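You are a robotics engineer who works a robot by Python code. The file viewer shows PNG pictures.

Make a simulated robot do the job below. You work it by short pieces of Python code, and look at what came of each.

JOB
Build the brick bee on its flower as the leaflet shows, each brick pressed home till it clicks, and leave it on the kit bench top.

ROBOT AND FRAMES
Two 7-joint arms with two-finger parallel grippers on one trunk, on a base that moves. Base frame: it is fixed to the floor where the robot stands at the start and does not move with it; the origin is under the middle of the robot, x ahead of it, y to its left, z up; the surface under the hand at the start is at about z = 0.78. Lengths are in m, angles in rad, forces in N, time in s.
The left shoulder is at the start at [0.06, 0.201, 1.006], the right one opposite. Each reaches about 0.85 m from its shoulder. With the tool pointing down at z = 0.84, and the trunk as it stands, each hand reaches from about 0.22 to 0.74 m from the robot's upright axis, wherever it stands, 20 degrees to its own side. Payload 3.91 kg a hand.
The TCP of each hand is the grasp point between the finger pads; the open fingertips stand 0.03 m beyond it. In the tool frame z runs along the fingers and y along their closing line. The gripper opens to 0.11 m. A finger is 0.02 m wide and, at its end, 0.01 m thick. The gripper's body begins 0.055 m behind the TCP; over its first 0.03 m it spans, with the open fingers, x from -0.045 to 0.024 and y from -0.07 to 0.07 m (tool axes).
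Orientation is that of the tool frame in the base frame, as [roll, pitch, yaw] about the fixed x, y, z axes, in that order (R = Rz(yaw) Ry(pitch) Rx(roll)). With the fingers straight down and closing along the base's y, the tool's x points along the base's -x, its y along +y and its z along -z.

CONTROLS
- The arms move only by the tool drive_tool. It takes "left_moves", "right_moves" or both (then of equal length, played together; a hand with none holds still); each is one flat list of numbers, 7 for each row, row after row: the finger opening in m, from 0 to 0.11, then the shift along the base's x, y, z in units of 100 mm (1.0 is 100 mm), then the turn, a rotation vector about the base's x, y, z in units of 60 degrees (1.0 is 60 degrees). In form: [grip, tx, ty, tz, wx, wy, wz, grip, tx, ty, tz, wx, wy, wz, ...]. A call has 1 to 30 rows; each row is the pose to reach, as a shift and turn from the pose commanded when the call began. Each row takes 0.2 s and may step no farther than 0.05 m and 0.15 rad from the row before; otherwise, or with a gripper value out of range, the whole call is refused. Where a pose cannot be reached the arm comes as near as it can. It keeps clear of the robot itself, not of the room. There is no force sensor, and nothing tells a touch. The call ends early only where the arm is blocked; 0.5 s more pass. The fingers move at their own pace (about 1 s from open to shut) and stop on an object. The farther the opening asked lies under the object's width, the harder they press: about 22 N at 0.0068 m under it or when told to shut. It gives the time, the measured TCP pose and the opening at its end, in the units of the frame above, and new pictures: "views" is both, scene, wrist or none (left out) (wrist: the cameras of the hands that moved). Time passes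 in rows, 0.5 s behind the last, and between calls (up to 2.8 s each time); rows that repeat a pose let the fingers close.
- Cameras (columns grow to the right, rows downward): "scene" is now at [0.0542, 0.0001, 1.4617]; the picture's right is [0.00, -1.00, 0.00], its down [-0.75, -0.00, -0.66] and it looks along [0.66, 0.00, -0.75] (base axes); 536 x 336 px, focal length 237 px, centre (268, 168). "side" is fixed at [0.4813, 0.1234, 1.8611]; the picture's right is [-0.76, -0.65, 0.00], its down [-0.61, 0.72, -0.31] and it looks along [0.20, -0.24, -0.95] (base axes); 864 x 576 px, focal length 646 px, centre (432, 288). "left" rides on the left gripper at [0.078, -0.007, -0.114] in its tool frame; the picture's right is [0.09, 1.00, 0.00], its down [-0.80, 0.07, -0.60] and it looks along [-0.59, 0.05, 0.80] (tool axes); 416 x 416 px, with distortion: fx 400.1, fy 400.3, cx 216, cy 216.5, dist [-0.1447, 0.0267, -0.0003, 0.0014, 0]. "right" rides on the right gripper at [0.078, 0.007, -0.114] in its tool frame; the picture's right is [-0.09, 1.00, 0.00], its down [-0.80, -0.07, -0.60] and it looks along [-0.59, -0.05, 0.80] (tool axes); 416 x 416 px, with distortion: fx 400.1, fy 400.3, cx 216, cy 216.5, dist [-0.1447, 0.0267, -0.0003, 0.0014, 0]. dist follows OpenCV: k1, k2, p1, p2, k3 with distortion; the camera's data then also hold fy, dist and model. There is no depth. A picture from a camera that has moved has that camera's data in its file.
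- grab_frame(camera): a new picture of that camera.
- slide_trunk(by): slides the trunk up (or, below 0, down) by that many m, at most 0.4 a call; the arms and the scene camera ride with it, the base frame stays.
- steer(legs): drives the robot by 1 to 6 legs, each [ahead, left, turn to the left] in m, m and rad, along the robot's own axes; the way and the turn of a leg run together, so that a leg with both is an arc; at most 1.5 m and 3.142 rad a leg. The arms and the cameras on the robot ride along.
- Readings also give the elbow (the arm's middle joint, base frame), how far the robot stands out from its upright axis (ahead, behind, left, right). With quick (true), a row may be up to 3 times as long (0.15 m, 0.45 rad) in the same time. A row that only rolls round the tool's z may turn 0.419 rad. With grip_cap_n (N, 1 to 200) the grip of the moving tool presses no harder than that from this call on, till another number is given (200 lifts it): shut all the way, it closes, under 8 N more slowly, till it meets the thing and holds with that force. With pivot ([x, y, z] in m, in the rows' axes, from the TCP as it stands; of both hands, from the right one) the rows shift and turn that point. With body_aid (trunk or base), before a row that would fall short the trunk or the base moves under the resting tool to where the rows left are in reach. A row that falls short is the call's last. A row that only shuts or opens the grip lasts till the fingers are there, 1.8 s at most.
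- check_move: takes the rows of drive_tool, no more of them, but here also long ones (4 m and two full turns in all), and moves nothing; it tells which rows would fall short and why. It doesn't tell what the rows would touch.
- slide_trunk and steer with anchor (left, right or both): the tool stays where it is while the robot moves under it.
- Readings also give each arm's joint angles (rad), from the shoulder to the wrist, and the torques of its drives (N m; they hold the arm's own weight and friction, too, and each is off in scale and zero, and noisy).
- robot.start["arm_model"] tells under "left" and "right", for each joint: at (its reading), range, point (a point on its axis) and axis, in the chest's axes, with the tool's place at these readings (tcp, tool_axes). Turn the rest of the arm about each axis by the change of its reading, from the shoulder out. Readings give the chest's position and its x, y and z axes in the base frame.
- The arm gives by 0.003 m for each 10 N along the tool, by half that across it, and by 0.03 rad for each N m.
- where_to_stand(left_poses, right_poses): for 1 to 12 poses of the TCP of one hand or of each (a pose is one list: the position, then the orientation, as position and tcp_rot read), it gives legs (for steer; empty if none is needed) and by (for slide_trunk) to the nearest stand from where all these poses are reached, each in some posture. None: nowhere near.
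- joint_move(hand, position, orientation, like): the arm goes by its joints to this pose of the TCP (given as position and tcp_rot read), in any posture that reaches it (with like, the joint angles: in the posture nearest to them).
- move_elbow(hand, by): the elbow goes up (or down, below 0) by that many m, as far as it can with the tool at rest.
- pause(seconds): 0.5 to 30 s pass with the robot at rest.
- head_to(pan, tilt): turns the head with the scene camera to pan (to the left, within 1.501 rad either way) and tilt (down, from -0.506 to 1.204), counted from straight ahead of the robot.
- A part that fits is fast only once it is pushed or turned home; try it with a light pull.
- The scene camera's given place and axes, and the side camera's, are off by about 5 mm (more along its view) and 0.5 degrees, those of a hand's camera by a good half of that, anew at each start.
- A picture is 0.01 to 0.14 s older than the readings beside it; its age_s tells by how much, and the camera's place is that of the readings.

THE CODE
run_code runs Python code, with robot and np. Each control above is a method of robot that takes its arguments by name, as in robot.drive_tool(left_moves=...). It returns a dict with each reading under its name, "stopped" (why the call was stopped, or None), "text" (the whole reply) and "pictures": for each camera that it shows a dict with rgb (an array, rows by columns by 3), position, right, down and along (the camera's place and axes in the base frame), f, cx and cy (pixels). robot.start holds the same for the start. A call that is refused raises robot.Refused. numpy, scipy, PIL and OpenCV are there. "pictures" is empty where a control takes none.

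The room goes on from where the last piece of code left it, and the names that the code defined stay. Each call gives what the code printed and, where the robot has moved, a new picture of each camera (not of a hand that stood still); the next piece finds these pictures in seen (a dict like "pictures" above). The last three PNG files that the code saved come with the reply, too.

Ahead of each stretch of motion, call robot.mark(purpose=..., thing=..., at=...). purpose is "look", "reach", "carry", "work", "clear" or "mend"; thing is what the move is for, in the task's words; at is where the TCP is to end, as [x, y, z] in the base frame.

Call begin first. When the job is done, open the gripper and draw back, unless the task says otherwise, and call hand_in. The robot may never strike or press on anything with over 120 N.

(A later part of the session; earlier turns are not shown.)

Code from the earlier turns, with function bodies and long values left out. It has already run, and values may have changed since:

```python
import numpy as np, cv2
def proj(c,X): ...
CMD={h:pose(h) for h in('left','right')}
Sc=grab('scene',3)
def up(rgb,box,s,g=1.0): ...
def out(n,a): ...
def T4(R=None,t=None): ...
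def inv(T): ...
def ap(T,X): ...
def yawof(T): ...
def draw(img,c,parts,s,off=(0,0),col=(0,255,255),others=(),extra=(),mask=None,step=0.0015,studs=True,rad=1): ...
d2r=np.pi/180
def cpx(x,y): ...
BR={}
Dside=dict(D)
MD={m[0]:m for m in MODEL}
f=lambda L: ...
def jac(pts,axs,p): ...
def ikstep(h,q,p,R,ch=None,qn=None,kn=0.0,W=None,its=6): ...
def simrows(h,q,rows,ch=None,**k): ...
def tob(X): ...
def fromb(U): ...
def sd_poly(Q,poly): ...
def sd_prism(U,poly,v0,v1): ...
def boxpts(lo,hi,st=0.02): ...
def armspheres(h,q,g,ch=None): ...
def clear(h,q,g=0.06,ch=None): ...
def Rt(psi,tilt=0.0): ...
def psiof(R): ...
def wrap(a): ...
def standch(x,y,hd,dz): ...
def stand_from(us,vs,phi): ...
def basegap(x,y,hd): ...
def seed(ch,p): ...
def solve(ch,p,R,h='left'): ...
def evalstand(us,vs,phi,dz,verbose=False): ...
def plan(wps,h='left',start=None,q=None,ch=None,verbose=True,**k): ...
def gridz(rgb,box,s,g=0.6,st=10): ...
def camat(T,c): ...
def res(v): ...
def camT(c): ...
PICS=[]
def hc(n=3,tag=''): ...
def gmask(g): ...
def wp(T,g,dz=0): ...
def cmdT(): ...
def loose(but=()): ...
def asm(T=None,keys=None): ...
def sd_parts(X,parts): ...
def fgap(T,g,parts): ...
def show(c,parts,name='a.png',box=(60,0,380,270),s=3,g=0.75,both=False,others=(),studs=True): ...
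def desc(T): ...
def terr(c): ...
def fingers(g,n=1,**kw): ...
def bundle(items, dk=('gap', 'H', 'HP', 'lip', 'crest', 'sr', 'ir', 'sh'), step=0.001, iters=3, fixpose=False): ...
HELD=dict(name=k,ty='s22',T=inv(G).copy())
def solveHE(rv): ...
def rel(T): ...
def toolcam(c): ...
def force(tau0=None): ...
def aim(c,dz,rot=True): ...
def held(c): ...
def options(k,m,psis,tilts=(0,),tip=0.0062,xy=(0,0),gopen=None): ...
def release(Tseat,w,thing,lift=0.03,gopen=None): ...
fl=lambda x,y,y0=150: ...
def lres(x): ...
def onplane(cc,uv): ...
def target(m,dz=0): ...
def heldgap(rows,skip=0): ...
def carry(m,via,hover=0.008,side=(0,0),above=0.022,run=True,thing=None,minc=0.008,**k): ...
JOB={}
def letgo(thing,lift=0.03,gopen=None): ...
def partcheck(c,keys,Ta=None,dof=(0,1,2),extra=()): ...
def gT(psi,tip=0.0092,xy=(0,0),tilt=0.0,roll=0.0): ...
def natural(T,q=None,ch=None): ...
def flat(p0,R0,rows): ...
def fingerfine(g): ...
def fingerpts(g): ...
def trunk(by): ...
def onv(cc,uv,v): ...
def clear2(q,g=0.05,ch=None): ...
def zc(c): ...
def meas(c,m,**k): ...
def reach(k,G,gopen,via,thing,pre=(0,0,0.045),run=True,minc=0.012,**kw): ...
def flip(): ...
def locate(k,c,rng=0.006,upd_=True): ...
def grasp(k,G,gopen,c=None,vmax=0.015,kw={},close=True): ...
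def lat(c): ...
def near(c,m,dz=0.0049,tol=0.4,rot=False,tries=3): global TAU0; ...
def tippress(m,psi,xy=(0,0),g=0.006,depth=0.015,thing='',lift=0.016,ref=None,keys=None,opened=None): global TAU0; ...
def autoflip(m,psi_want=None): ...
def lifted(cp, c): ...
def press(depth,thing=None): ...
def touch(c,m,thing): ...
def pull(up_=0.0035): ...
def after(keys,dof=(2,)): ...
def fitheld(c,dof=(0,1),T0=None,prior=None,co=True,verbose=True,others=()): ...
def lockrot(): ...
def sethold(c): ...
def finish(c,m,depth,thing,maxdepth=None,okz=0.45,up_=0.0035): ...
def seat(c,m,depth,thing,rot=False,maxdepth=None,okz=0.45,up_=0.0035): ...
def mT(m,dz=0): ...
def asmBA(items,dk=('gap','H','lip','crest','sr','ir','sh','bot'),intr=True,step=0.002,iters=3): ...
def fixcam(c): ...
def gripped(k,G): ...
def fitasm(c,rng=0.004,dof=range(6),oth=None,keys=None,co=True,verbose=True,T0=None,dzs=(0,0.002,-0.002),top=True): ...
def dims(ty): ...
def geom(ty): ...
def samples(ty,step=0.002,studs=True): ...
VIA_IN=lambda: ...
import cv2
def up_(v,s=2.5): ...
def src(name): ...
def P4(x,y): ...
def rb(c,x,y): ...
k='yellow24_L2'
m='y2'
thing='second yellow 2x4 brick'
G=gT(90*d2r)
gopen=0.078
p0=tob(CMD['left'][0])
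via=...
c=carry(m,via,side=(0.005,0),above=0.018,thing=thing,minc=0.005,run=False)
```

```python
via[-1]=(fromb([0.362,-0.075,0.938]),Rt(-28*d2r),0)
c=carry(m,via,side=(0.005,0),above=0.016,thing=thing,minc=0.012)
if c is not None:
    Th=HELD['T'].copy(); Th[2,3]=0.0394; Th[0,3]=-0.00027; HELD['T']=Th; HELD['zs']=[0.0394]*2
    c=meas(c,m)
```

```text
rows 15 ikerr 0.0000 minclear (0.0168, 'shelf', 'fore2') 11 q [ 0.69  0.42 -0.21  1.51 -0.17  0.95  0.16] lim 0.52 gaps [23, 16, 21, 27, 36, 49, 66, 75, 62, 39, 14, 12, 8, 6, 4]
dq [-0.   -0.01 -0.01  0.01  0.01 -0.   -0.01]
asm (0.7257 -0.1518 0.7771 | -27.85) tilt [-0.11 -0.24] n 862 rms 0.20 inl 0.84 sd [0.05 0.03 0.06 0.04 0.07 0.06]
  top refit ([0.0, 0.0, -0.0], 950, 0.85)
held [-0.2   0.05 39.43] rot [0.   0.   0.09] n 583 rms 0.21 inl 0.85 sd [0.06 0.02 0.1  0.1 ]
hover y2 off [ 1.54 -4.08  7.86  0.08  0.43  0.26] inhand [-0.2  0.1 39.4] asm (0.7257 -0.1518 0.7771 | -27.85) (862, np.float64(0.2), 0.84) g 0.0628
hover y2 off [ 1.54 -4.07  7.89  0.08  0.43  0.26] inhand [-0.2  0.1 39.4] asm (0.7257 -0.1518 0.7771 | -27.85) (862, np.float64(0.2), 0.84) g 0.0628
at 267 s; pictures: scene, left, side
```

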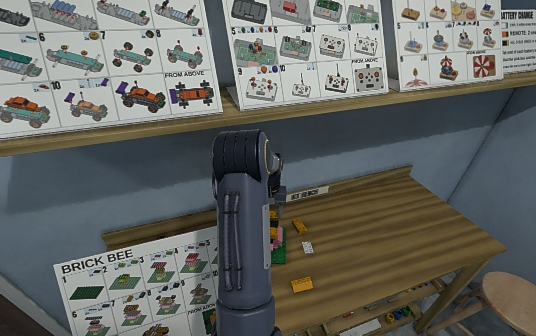

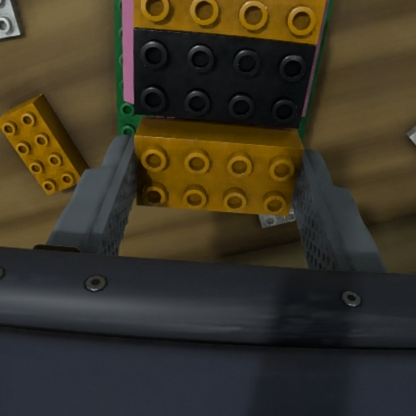

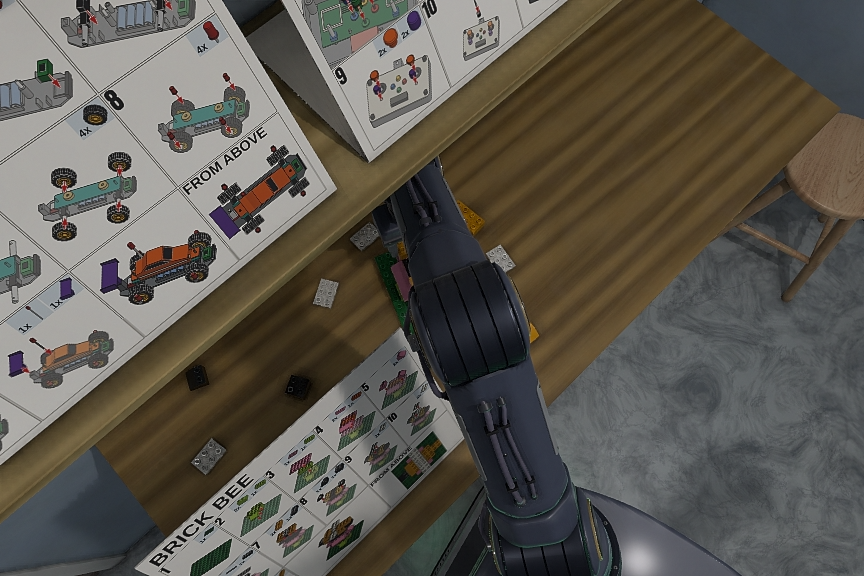

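```python
c,ok=seat(c,m,0.008,thing)
print('ok',ok)
```

```text
near y2 off [-0.13 -1.05  4.61  0.22  0.43 -0.27] inhand [-0.2  0.  39.4] asm (0.7276 -0.1503 0.7760 | -27.80) (843, np.float64(0.22), 0.84) g 0.0628
near y2 off [ 0.33 -0.01  4.97  0.14  0.4   0.23] inhand [-0.2  0.  39.4] asm (0.7257 -0.1513 0.7760 | -27.73) (847, np.float64(0.22), 0.83) g 0.0628
touch y2 off [-0.11 -0.14  3.07  0.06  0.41  0.16] inhand [-0.2  0.  39.4] asm (0.7268 -0.1520 0.7767 | -27.76) (856, np.float64(0.23), 0.84) g 0.0628
  F [ 0.  -0.6  3.1] zc 3.31
press y2 off [-0.11 -0.13 -0.23 -0.26  0.41  0.21] inhand [-0.2  0.  39.4] asm (0.7263 -0.1514 0.7765 | -27.88) (866, np.float64(0.23), 0.8) g 0.0628
  zc -0.02  tool over seat 39.16
  depth 0.008 F [-1.7  1.1 17.8] travel since touch 3.31
pull y2 off [-0.11 -0.15 -0.2  -0.21  0.4   0.15] inhand [-0.2  0.  39.4] asm (0.7277 -0.1524 0.7804 | -27.80) (866, np.float64(0.22), 0.78) g 0.0628
  zc 0.04  tool over seat 39.20
  hand rose over the bench [ 0.4 -0.2  3.8] 0.98 holds
ok True
at 271 s; pictures: scene, left, side
```

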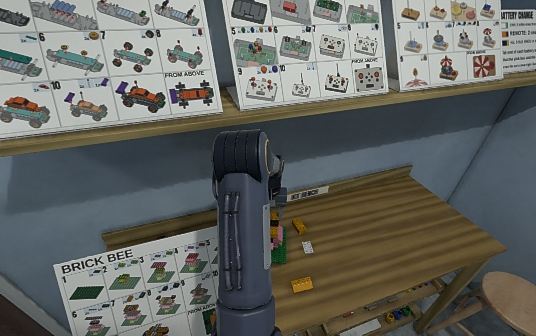

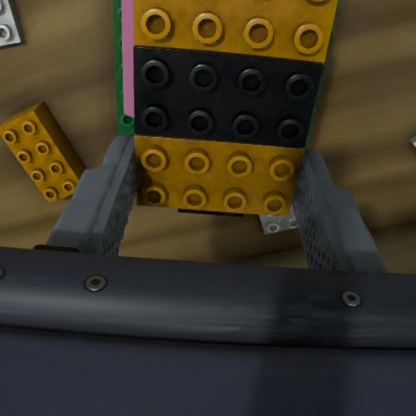

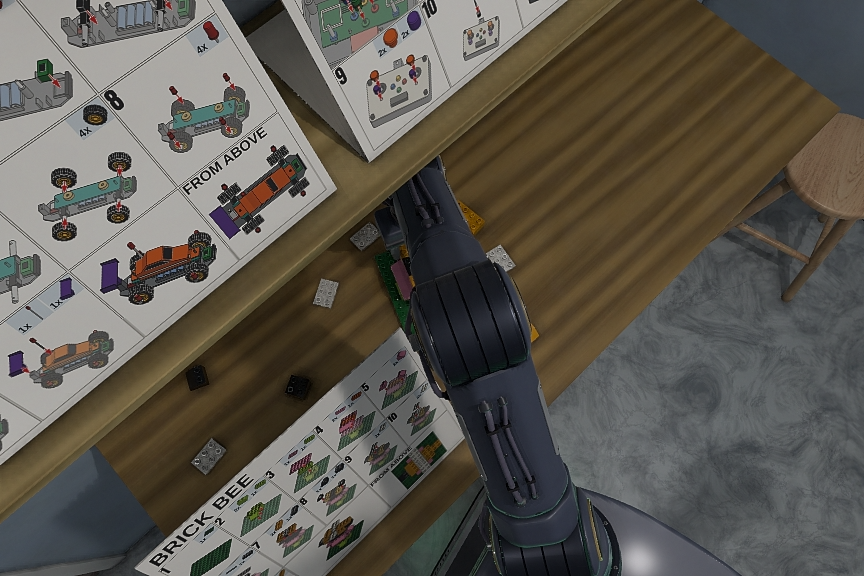

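```python
letgo(thing,lift=0.027,gopen=0.076)
r_=after(['y2'],dof=(0,1,2))
k='black22'; m='chin'; thing='black 2x2 brick'
yb=yawof(BR[k][1]); print(yb/d2r)
# tool turn 180 deg against the brick -> W about -66 deg; grip 3 mm toward the camera side
G=gT(180*d2r); G=G@T4(None,[0.003,0,0]); gopen=0.048
Tg=BR[k][1]@G; print(psiof(Tg)/d2r, (inv(G))[:3,3])
via=[(fromb([0.365,-0.055,0.936]),Rt(-32*d2r),0.07),(fromb([0.36,0.04,0.895]),Rt(-50*d2r),gopen),(fromb([0.325,0.115,0.868]),Rt(-62*d2r),gopen)]
c=reach(k,G,gopen,via,thing,run=False)
```

```text
asm (0.7288 -0.1524 0.7764 | -27.79) tilt [-0.04 -0.34] n 1020 rms 0.21 inl 0.80 sd [0.05 0.03 0.08 0.04 0.05 0.05]
  top refit ([0.0, 0.0, 0.0], 1069, 0.81)
   y2 [-0.01  0.14  0.13  0.    0.    0.  ] n 576 rms 0.25 inl 0.89 [0.07 0.04 0.16]
   y2 [ 0.06 -0.19 -0.09 -0.57 -0.16  0.36] n 575 rms 0.22 inl 0.90 [0.13 0.08 0.15 0.37 0.37 0.19]
114.08783602254184
-65.91216397745818 [-0.003   0.      0.0392]
rows 10 ikerr 0.0000 minclear (0.0178, 'shelf', 'fore2') at 2 end (0.0305, 'leaflet', 'hand') q [ 1.49  0.35 -0.12  1.74  0.08  0.7  -1.36] lim 0.76 j 1
finger gaps [8, 7, 14, 39, 69, 68, 48, 34, 29, 27]
rows 5 ikerr 0.0000 minclear (0.0204, 'foot', 'finger') at 4 end (0.0204, 'foot', 'finger') q [ 1.5   0.46 -0.11  1.74  0.1   0.59 -1.38] lim 0.75 j 1
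at grasp ['23 fore2', '48 fore1', '102 hand'] fgap 95.9
NOT RUN
at 273 s; pictures: scene, left, side
```

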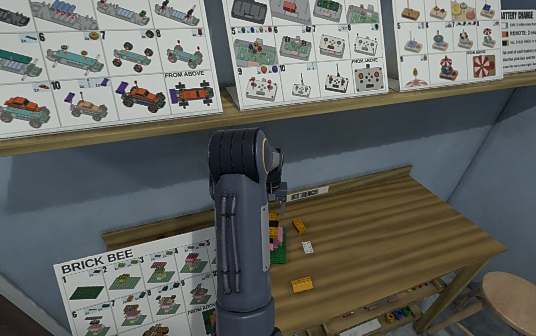

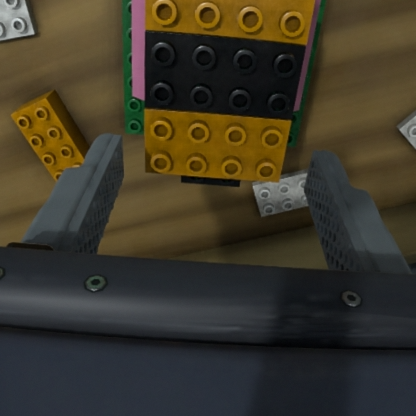

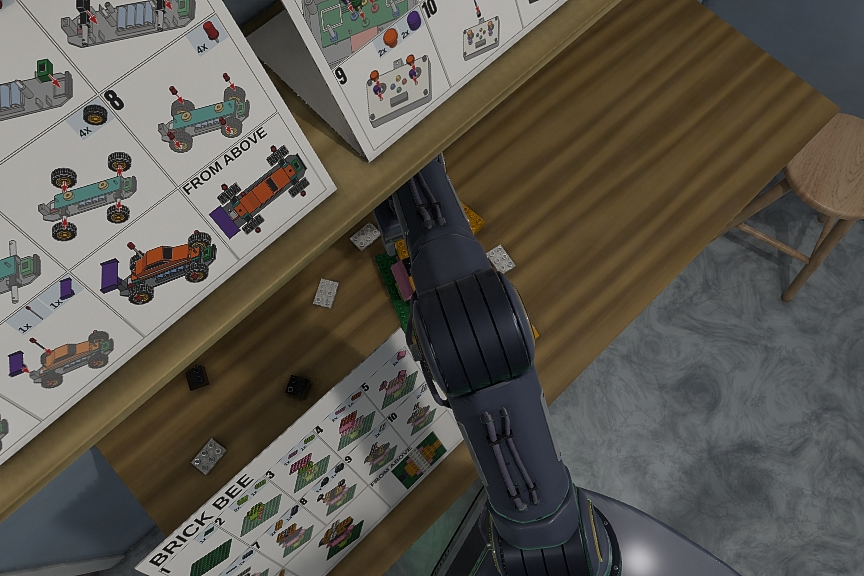

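```python
via[0]=(fromb([0.368,-0.058,0.938]),Rt(-32*d2r),0.07)
c=reach(k,G,gopen,via,thing,minc=0.014)
if c is not None: show(c,[(BR[k][0],BR[k][1])],'a.png',box=(120,40,320,220),s=4,g=0.55,both=True)
```

```text
rows 10 ikerr 0.0000 minclear (0.0167, 'shelf', 'fore2') at 2 end (0.0305, 'leaflet', 'hand') q [ 1.49  0.35 -0.12  1.74  0.08  0.7  -1.36] lim 0.76 j 1
finger gaps [9, 8, 14, 39, 68, 69, 48, 34, 29, 27]
rows 5 ikerr 0.0000 minclear (0.0204, 'foot', 'finger') at 4 end (0.0204, 'foot', 'finger') q [ 1.5   0.46 -0.11  1.74  0.1   0.59 -1.37] lim 0.75 j 1
at grasp ['23 fore2', '48 fore1', '102 hand'] fgap 95.9
dq [ 0.02 -0.    0.03  0.   -0.01  0.    0.01] chest z 1.0456
(array([-1.1,  1.2,  0.5]), array([0.03, 0.08, 0.03]))
black22 moved [-1.7  1.1] -0.1 (0.7673 0.1228 0.7768 | 113.97) n 247 rms 0.26 inl 0.90 | z free (0.7671 0.1231 0.7776 | 114.01) 0.21 0.91 sdz 0.24
rows 5 ikerr 0.0000 minclear (0.0187, 'foot', 'finger') at 4 end (0.0187, 'foot', 'finger') q [ 1.52  0.46 -0.09  1.75  0.08  0.59 -1.37] lim 0.73 j 1
at grasp ['22 fore2', '49 fore1', '104 hand'] fgap 95.7
at 276 s; pictures: scene, left, side, a.png
```

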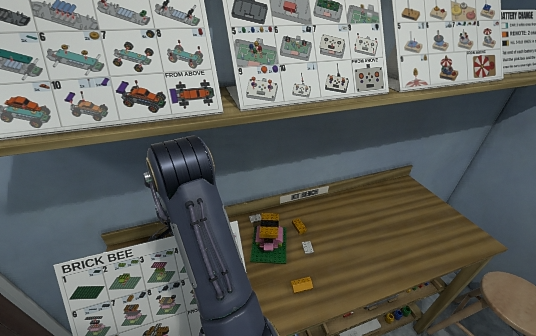

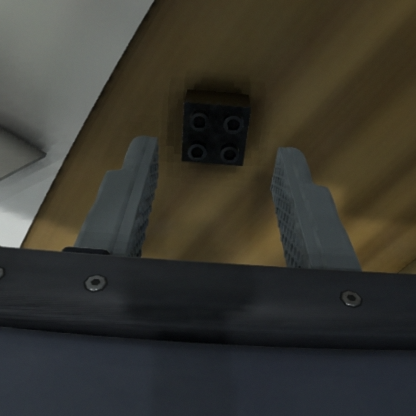

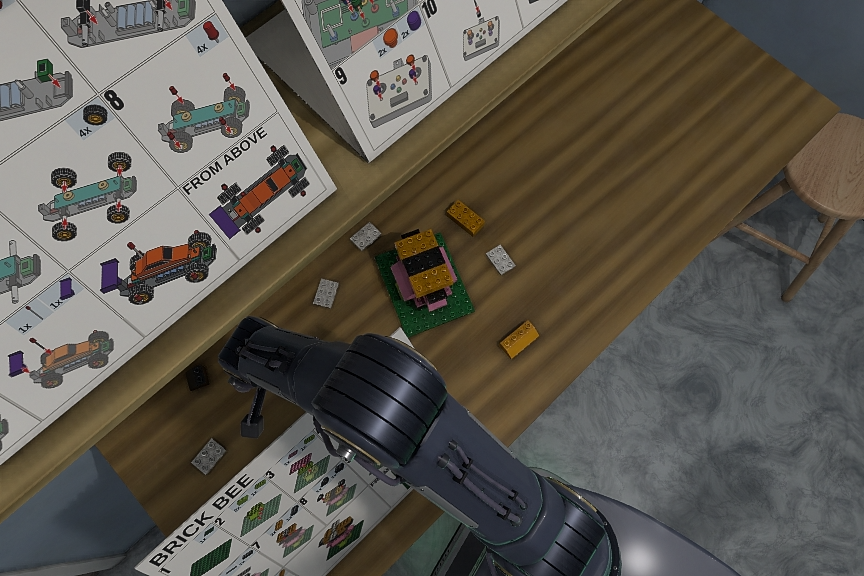

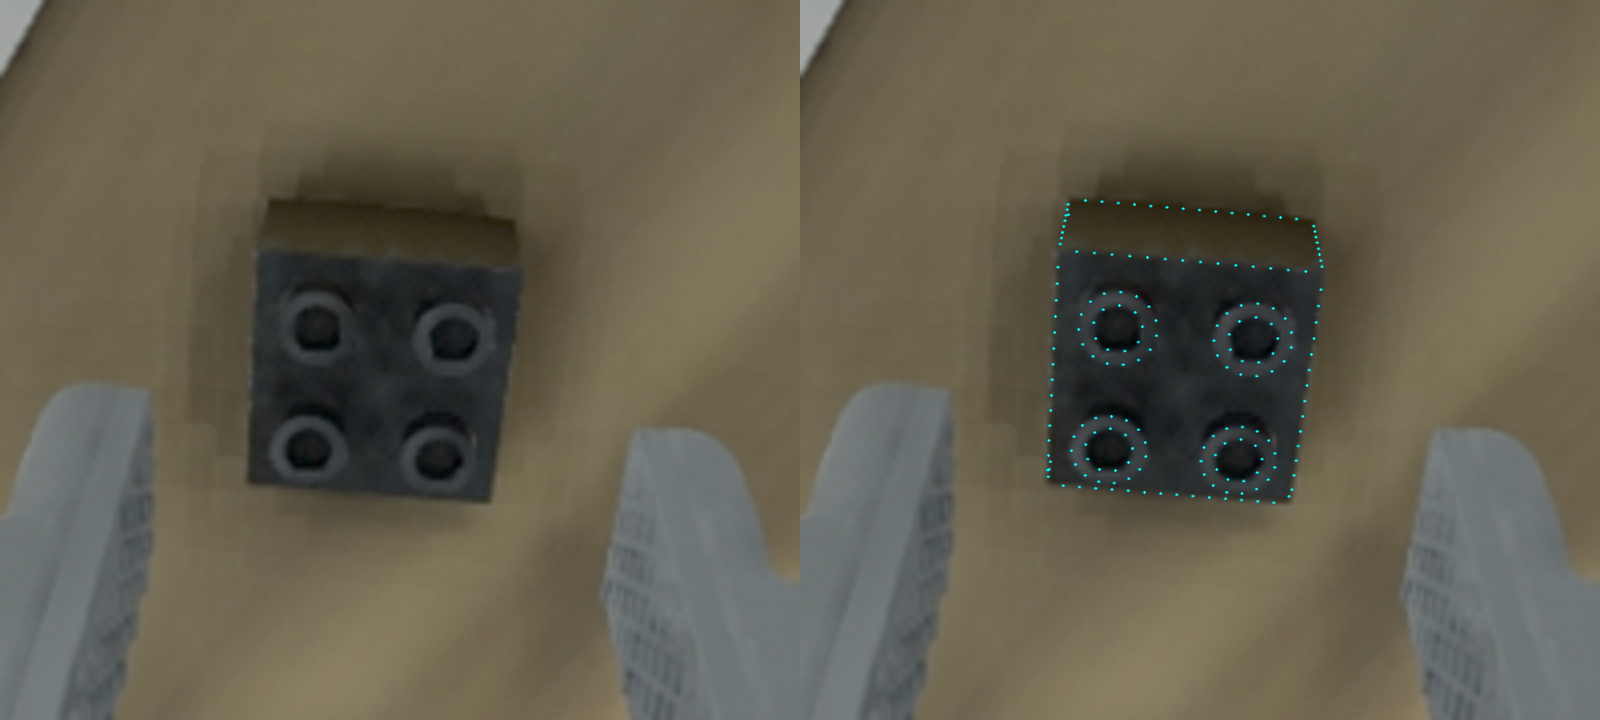

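```python
c=grasp(k,G,gopen,c=c)
cgr=PICS[-1]
autoflip(m,-28*d2r)
print(HELD['T'].round(4))
p0=tob(CMD['left'][0]); print(p0)
via=[(fromb(p0+[0.01,-0.003,0.03]),CMD['left'][1],0),(fromb([0.36,0.07,0.875]),Rt(-52*d2r),0),(fromb([0.395,-0.05,0.915]),Rt(-30*d2r),0),(fromb([0.385,-0.11,0.927]),Rt(-28*d2r),0)]
c=carry(m,via,side=(0.005,0),above=0.006,thing=thing,minc=0.005,run=False)
```

```text
width 0.0308 terr (array([ 0.4,  2.2, -0.5]), array([ 0.12,  0.22, -0.  ]))
planned [-3.   0.  39.2] seen [-3.1   0.08 39.3 ] rms 0.24 inl 0.89 [0.15 0.05 0.25 0.29] table z 0.7761
held [-2.8   0.11 39.05] rot [-0.21  0.51 -0.17] n 296 rms 0.22 inl 0.90 sd [0.17 0.11 0.24 0.58 0.33 0.42]
place at psi -28
[[-1.      0.001   0.     -0.0031]
 [ 0.001   1.      0.      0.0001]
 [ 0.      0.     -1.      0.0393]
 [ 0.      0.      0.      1.    ]]
[0.3049 0.1601 0.8159]
rows 13 ikerr 0.0000 minclear (0.0147, 'shelf', 'fore1') 9 q [ 0.68  0.5  -0.26  1.37 -0.11  1.02  0.1 ] lim 0.74 gaps [99, 99, 74, 46, 52, 62, 67, 49, 30, 13, 11, 7, 4]
NOT RUN
at 278 s; pictures: scene, left, side
```

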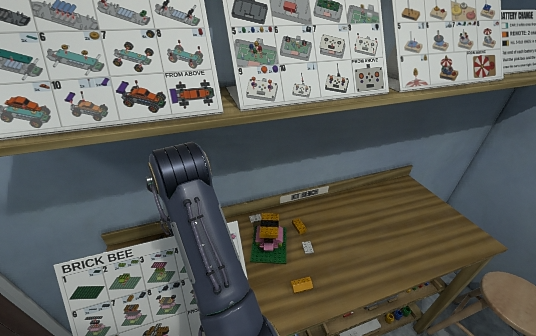

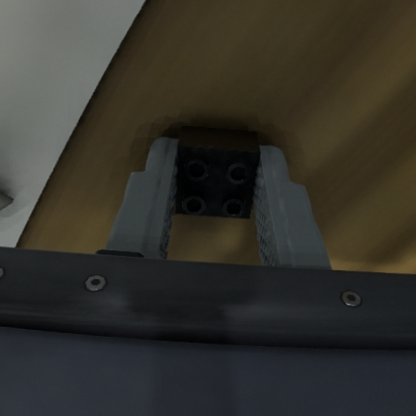

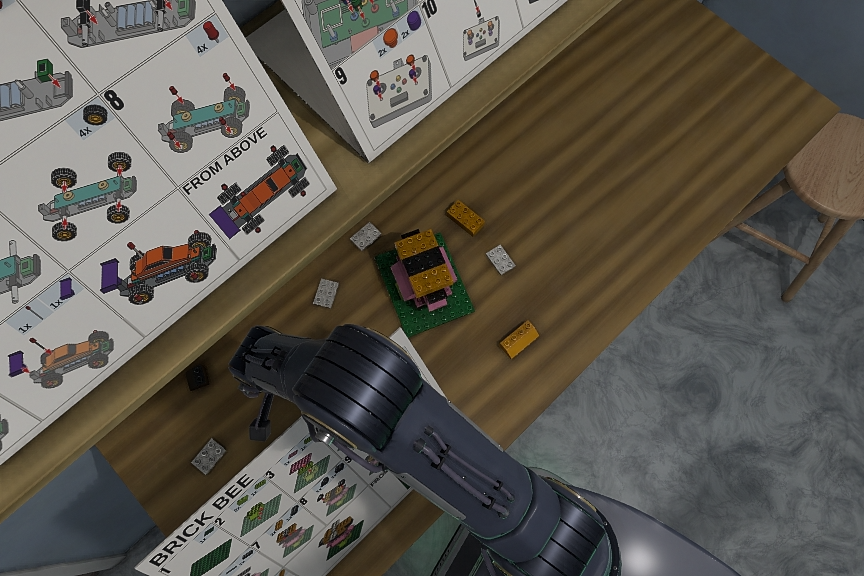

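```python
via=[(fromb(p0+[0.01,-0.003,0.03]),CMD['left'][1],0),(fromb([0.36,0.07,0.872]),Rt(-52*d2r),0),(fromb([0.392,-0.05,0.908]),Rt(-30*d2r),0),(fromb([0.385,-0.112,0.923]),Rt(-28*d2r),0)]
c=carry(m,via,side=(0.005,0),above=0.003,thing=thing,minc=0.015)
if c is not None:
    Th=HELD['T'].copy(); Th[2,3]=0.0393; Th[0,3]=-0.0031; Th[:3,:3]=np.diag([-1.,1,-1]); HELD['T']=Th; HELD['zs']=[0.0393]*2; HELD['lock']=True
    c=sethold(c)
    show(c,asm()+[('b22k',c['Tb'])],'a.png',box=(100,0,340,240),s=3.5,g=0.6,both=True)
```

```text
rows 12 ikerr 0.0000 minclear (0.0168, 'shelf', 'fore1') 8 q [ 0.68  0.5  -0.27  1.37 -0.11  1.02  0.1 ] lim 0.75 gaps [99, 99, 67, 43, 52, 62, 54, 32, 12, 9, 7, 4]
dq [-0.   -0.01 -0.01  0.01  0.01 -0.01 -0.01]
asm (0.7264 -0.1528 0.7764 | -27.78) tilt [ 0.13 -0.33] n 813 rms 0.22 inl 0.82 sd [0.05 0.03 0.08 0.04 0.07 0.07]
  top refit ([0.0, -0.0, 0.0], 925, 0.84)
held [-1.95 -0.27 37.84] rot [ 0.    0.   -0.09] n 298 rms 0.25 inl 0.70 sd [0.14 0.06 0.24 0.33]
hover chin off [ 4.25  2.76  8.13 -0.51 -0.18  0.  ] inhand [-2.  -0.3 37.8] asm (0.7264 -0.1528 0.7764 | -27.77) (813, np.float64(0.22), 0.82) g 0.0308
hover chin off [ 5.32  3.03  6.67 -0.51 -0.18 -0.15] inhand [-3.   0.  39.3] asm (0.7264 -0.1528 0.7764 | -27.77) (812, np.float64(0.22), 0.82) g 0.0308
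at 281 s; pictures: scene, left, side, a.png
```

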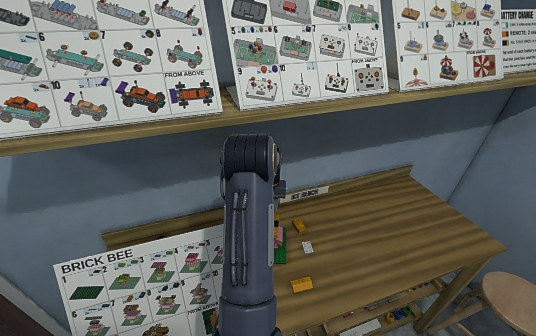

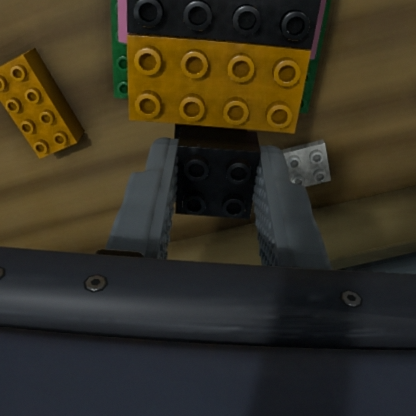

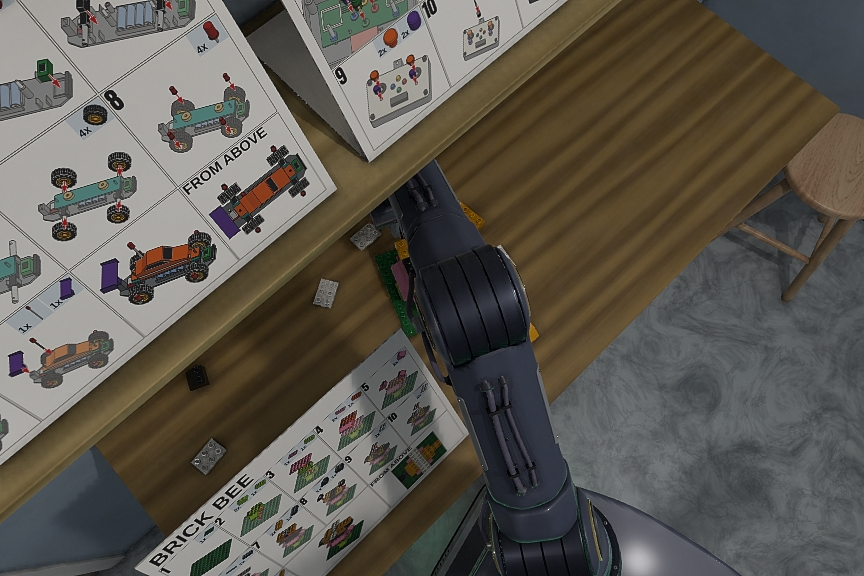

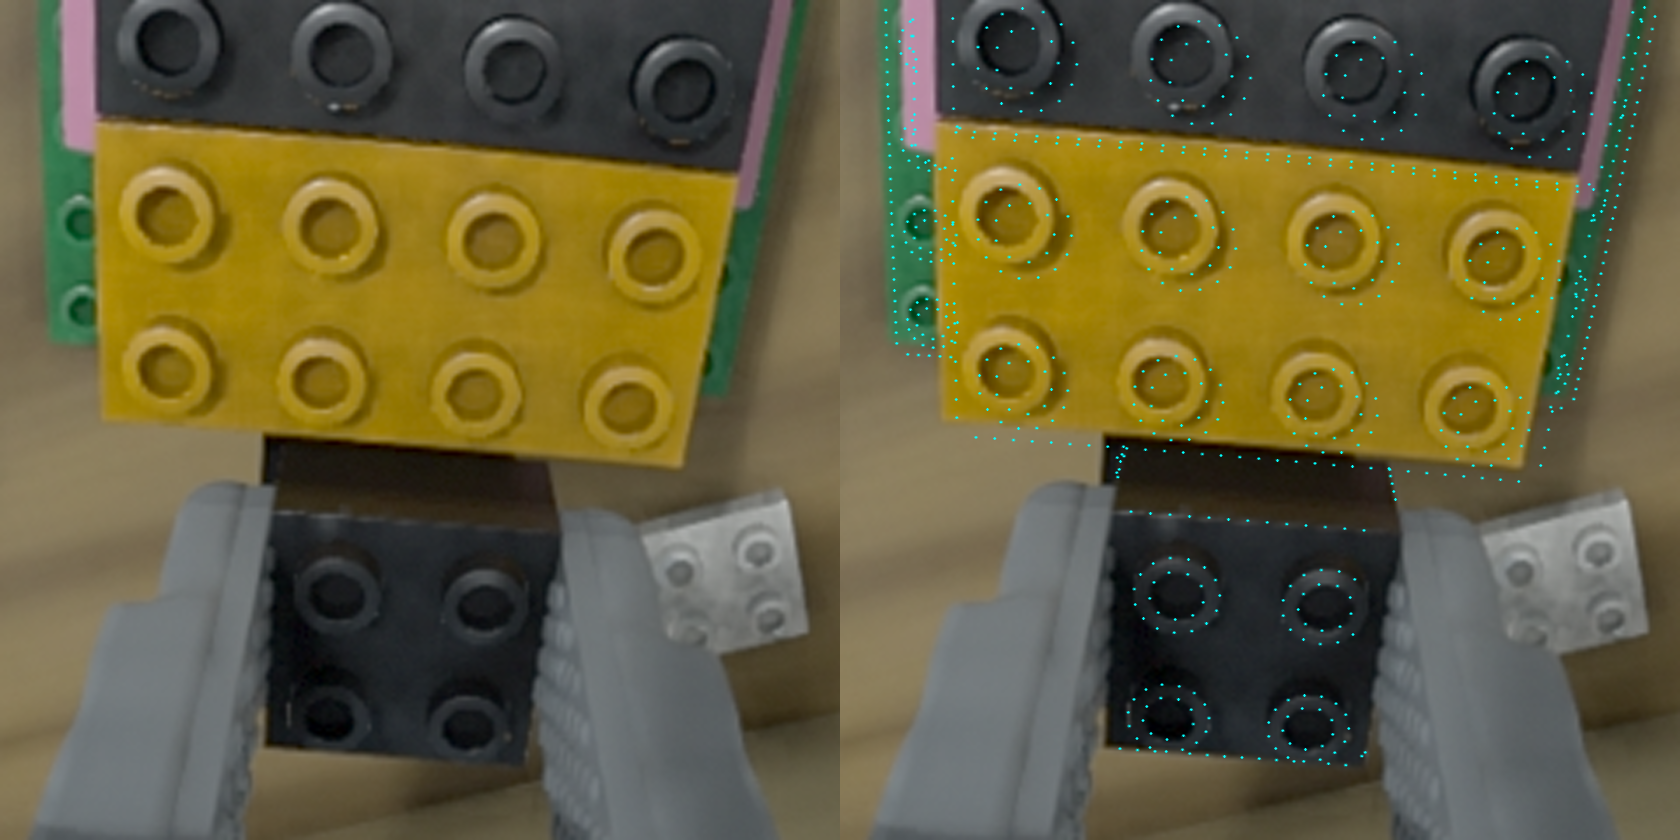

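```python
c=near(c,m)
c=touch(c,m,thing)
```

```text
near chin off [ 1.16 -0.79  5.68 -0.58 -0.16 -0.18] inhand [-3.   0.1 39.3] asm (0.7267 -0.1513 0.7765 | -27.62) (810, np.float64(0.23), 0.86) g 0.0308
near chin off [-0.31  0.09  4.64 -0.59 -0.08  0.33] inhand [-3.   0.  39.3] asm (0.7261 -0.1524 0.7767 | -27.68) (806, np.float64(0.22), 0.87) g 0.0308
touch chin off [-0.19 -0.28  2.95 -0.5  -0.03 -0.3 ] inhand [-3.   0.1 39.3] asm (0.7283 -0.1527 0.7766 | -27.53) (796, np.float64(0.22), 0.87) g 0.0308
  F [0.6 0.7 3. ] zc 2.61
at 284 s; pictures: scene, left, side
```

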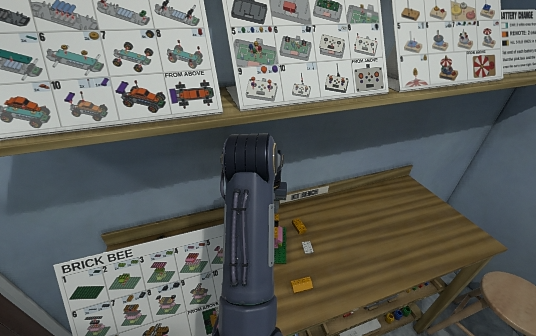

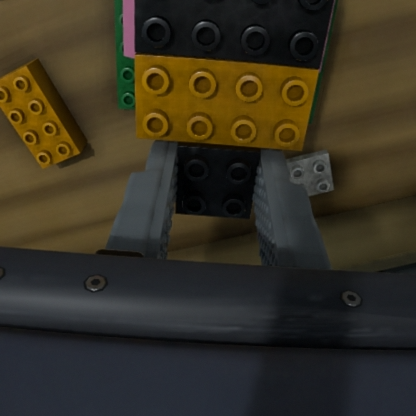

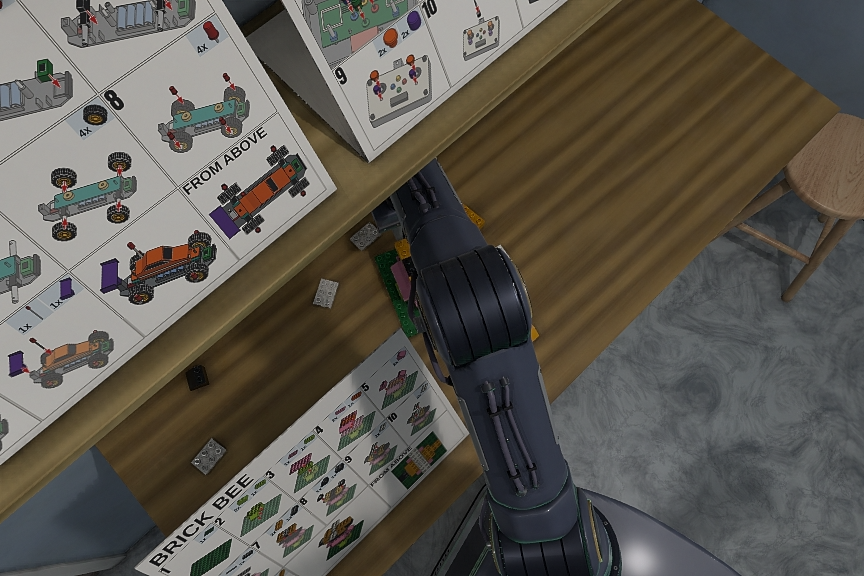

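```python
c,ok=finish(c,m,0.0056,thing,maxdepth=0.0066,up_=0.0022)
print(ok)
```

```text
press chin off [-0.3  -0.27  0.64 -0.26 -0.14 -0.33] inhand [-3.   0.1 39.3] asm (0.7268 -0.1522 0.7773 | -27.44) (791, np.float64(0.24), 0.81) g 0.0308
  zc 0.11  tool over seat 39.93
  slid in the fingers by -0.4 mm
press chin off [-0.68 -0.28  1.08 -0.26 -0.14 -0.33] inhand [-2.7  0.  38.9] asm (0.7268 -0.1522 0.7773 | -27.44) (791, np.float64(0.24), 0.81) g 0.0308
  zc -0.09  tool over seat 39.93
  depth 0.0056 F [-0.1  1.9 10.6] travel since touch 1.87
press chin off [-0.68 -0.29  1.07 -0.26 -0.13 -0.34] inhand [-2.7  0.  38.9] asm (0.7268 -0.1523 0.7773 | -27.42) (791, np.float64(0.25), 0.81) g 0.0308
  zc -0.09  tool over seat 39.91
  depth 0.0066 F [-1.   0.9 12.3] travel since touch 1.89
not down
False
at 285 s; pictures: scene, left, side
```

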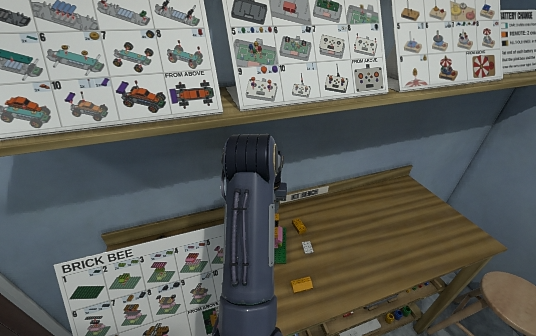

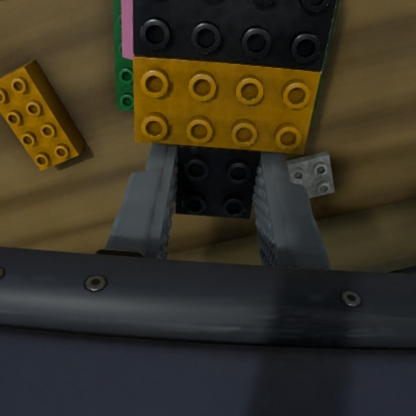

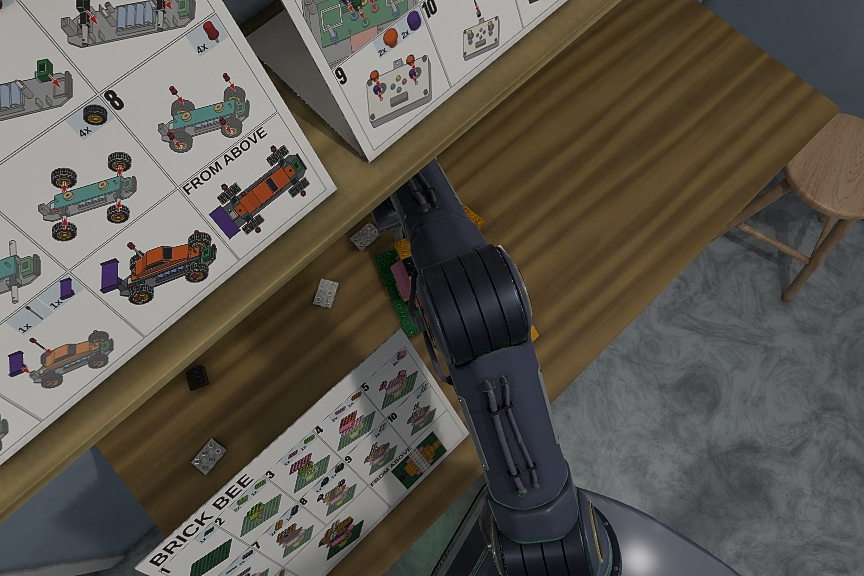

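```python
ct_=JOB['touch']; cp_=hc(6,'press chin')
box=(150,110,285,230)
a1=up(ct_['rgb'],box,6,0.5); a2=up(cp_['rgb'],box,6,0.5)
Ta=c['Ta']
b2=a2.copy()
parts=[(MD[x][1],Ta@mT(MD[x])) for x in ['y2','chin','k1']]
draw(b2,cp_,parts,6,box[:2],mask=cp_.get('mask'),step=0.0015,studs=True,rad=0.9)
out('a.png',np.hstack([a1,a2])); out('b.png',b2)
```

```text
at 285 s; pictures: a.png, b.png
```

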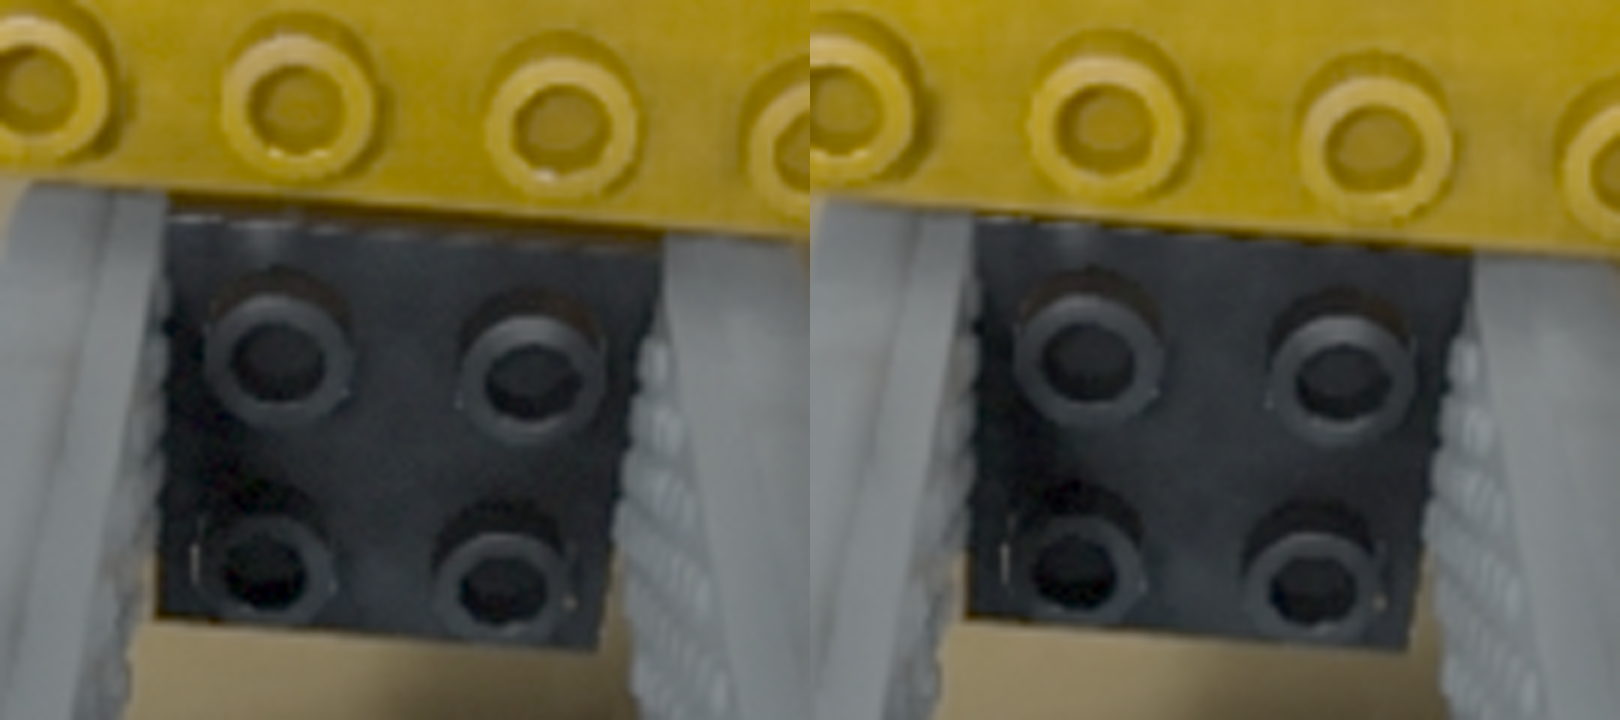

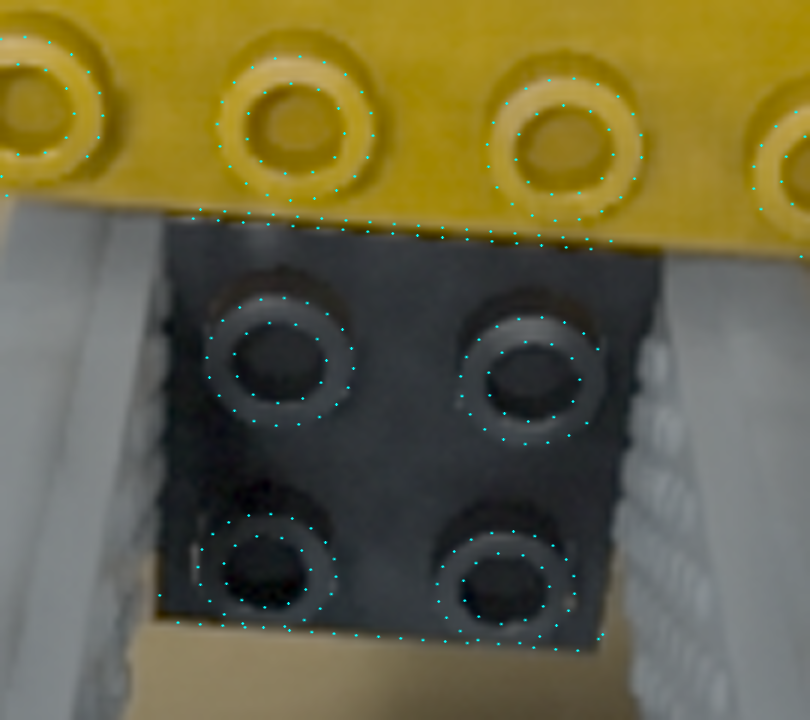

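```python
c=pull(0.0022)
print(JOB['held'])
```

```text
pull chin off [-0.55 -0.3   1.1  -0.26  0.51 -0.37] inhand [-2.7  0.  38.9] asm (0.7276 -0.1538 0.7766 | -27.46) (798, np.float64(0.24), 0.77) g 0.0308
  zc 0.13  tool over seat 39.98
  hand rose over the bench [-0.7 -0.2  1.9] 0.98 holds
True
at 286 s; pictures: scene, side
```

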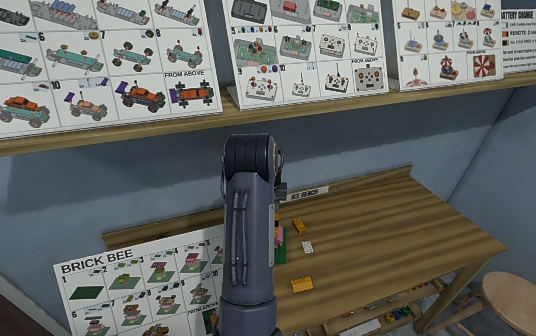

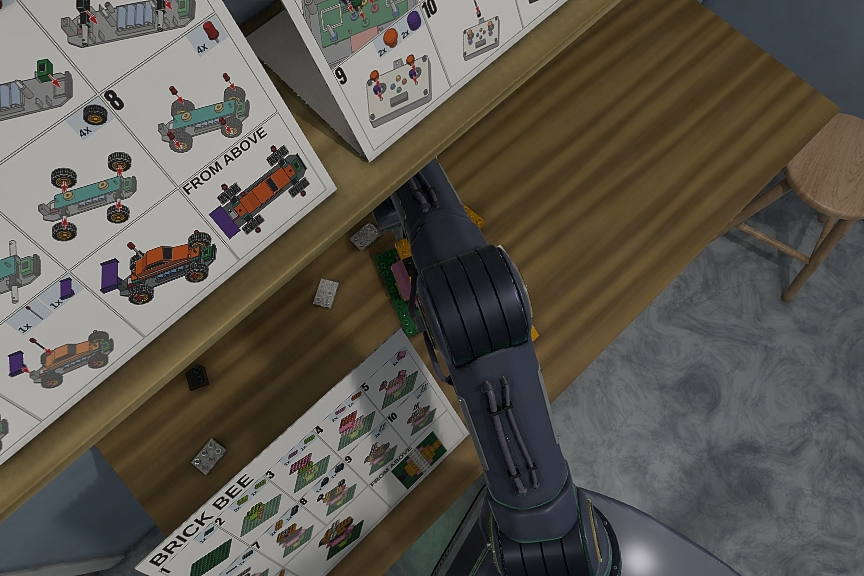

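```python
st=robot.start
print([k_ for k_ in st.keys()])
pR=np.array(st['right_position']) if 'right_position' in st else None
print(pR, st.get('right_tcp_rot'), st.get('left_position'), st.get('left_tcp_rot'))
```

```text
['stopped', 'text', 't', 'left_position', 'left_tcp_rot', 'left_gripper_width', 'left_joint angles', 'left_joint torques', 'left_elbow', 'right_position', 'right_tcp_rot', 'right_gripper_width', 'right_joint angles', 'right_joint torques', 'right_elbow', 'trunk travel left (down, up)', 'robot x, y, heading', 'stands out', 'chest position', 'chest axes', 'head pan, tilt', 'pictures', 'arm_model']
[ 0.3987 -0.385   1.073 ] [3.141, -0.002, -3.141] [0.4123, 0.3601, 1.0763] [3.141, -0.002, 3.141]
at 286 s; pictures: none, as the robot has not moved
```

```python
from scipy.spatial.transform import Rotation as Rot
def Tstart(h): return T4(Rot.from_euler('xyz',st[h+'_tcp_rot']).as_matrix(),np.array(st[h+'_position']))
def ovl(cam,T,box,s,g=0.5):
    a=up(cam['rgb'],box,s,g); b=a.copy()
    def line(P,Q,col):
        X=ap(T,np.linspace(P,Q,14)); uv=proj(cam,X); uv=uv[0] if isinstance(uv,tuple) else uv
        for u_,v_ in uv[:,:2]: cv2.circle(b,(int((u_-box[0]+0.5)*s),int((v_-box[1]+0.5)*s)),1,col,-1)
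    for hy,col in ((0.055,(255,255,0)),(0.07,(0,255,255))):
        for z in (-0.055,-0.085):
            C=[[0.024,hy,z],[0.024,-hy,z],[-0.024,-hy,z],[-0.024,hy,z]]
            for i in range(4): line(np.array(C[i]),np.array(C[(i+1)%4]),col)
    for sy in (1,-1):
        C=[[0.01,sy*0.055,0.03],[0.01,sy*0.065,0.03],[-0.01,sy*0.065,0.03],[-0.01,sy*0.055,0.03]]
        for i in range(4): line(np.array(C[i]),np.array(C[(i+1)%4]),(255,0,0))
    return np.hstack([a,b])
out('a.png',ovl(Dside,Tstart('right'),(670,130,800,300),7))
out('b.png',ovl(Dside,Tstart('left'),(360,430,490,560),7))
out('c.png',ovl(Sc,Tstart('right'),(395,105,525,195),7))
```

```text
at 286 s; pictures: a.png, b.png, c.png
```

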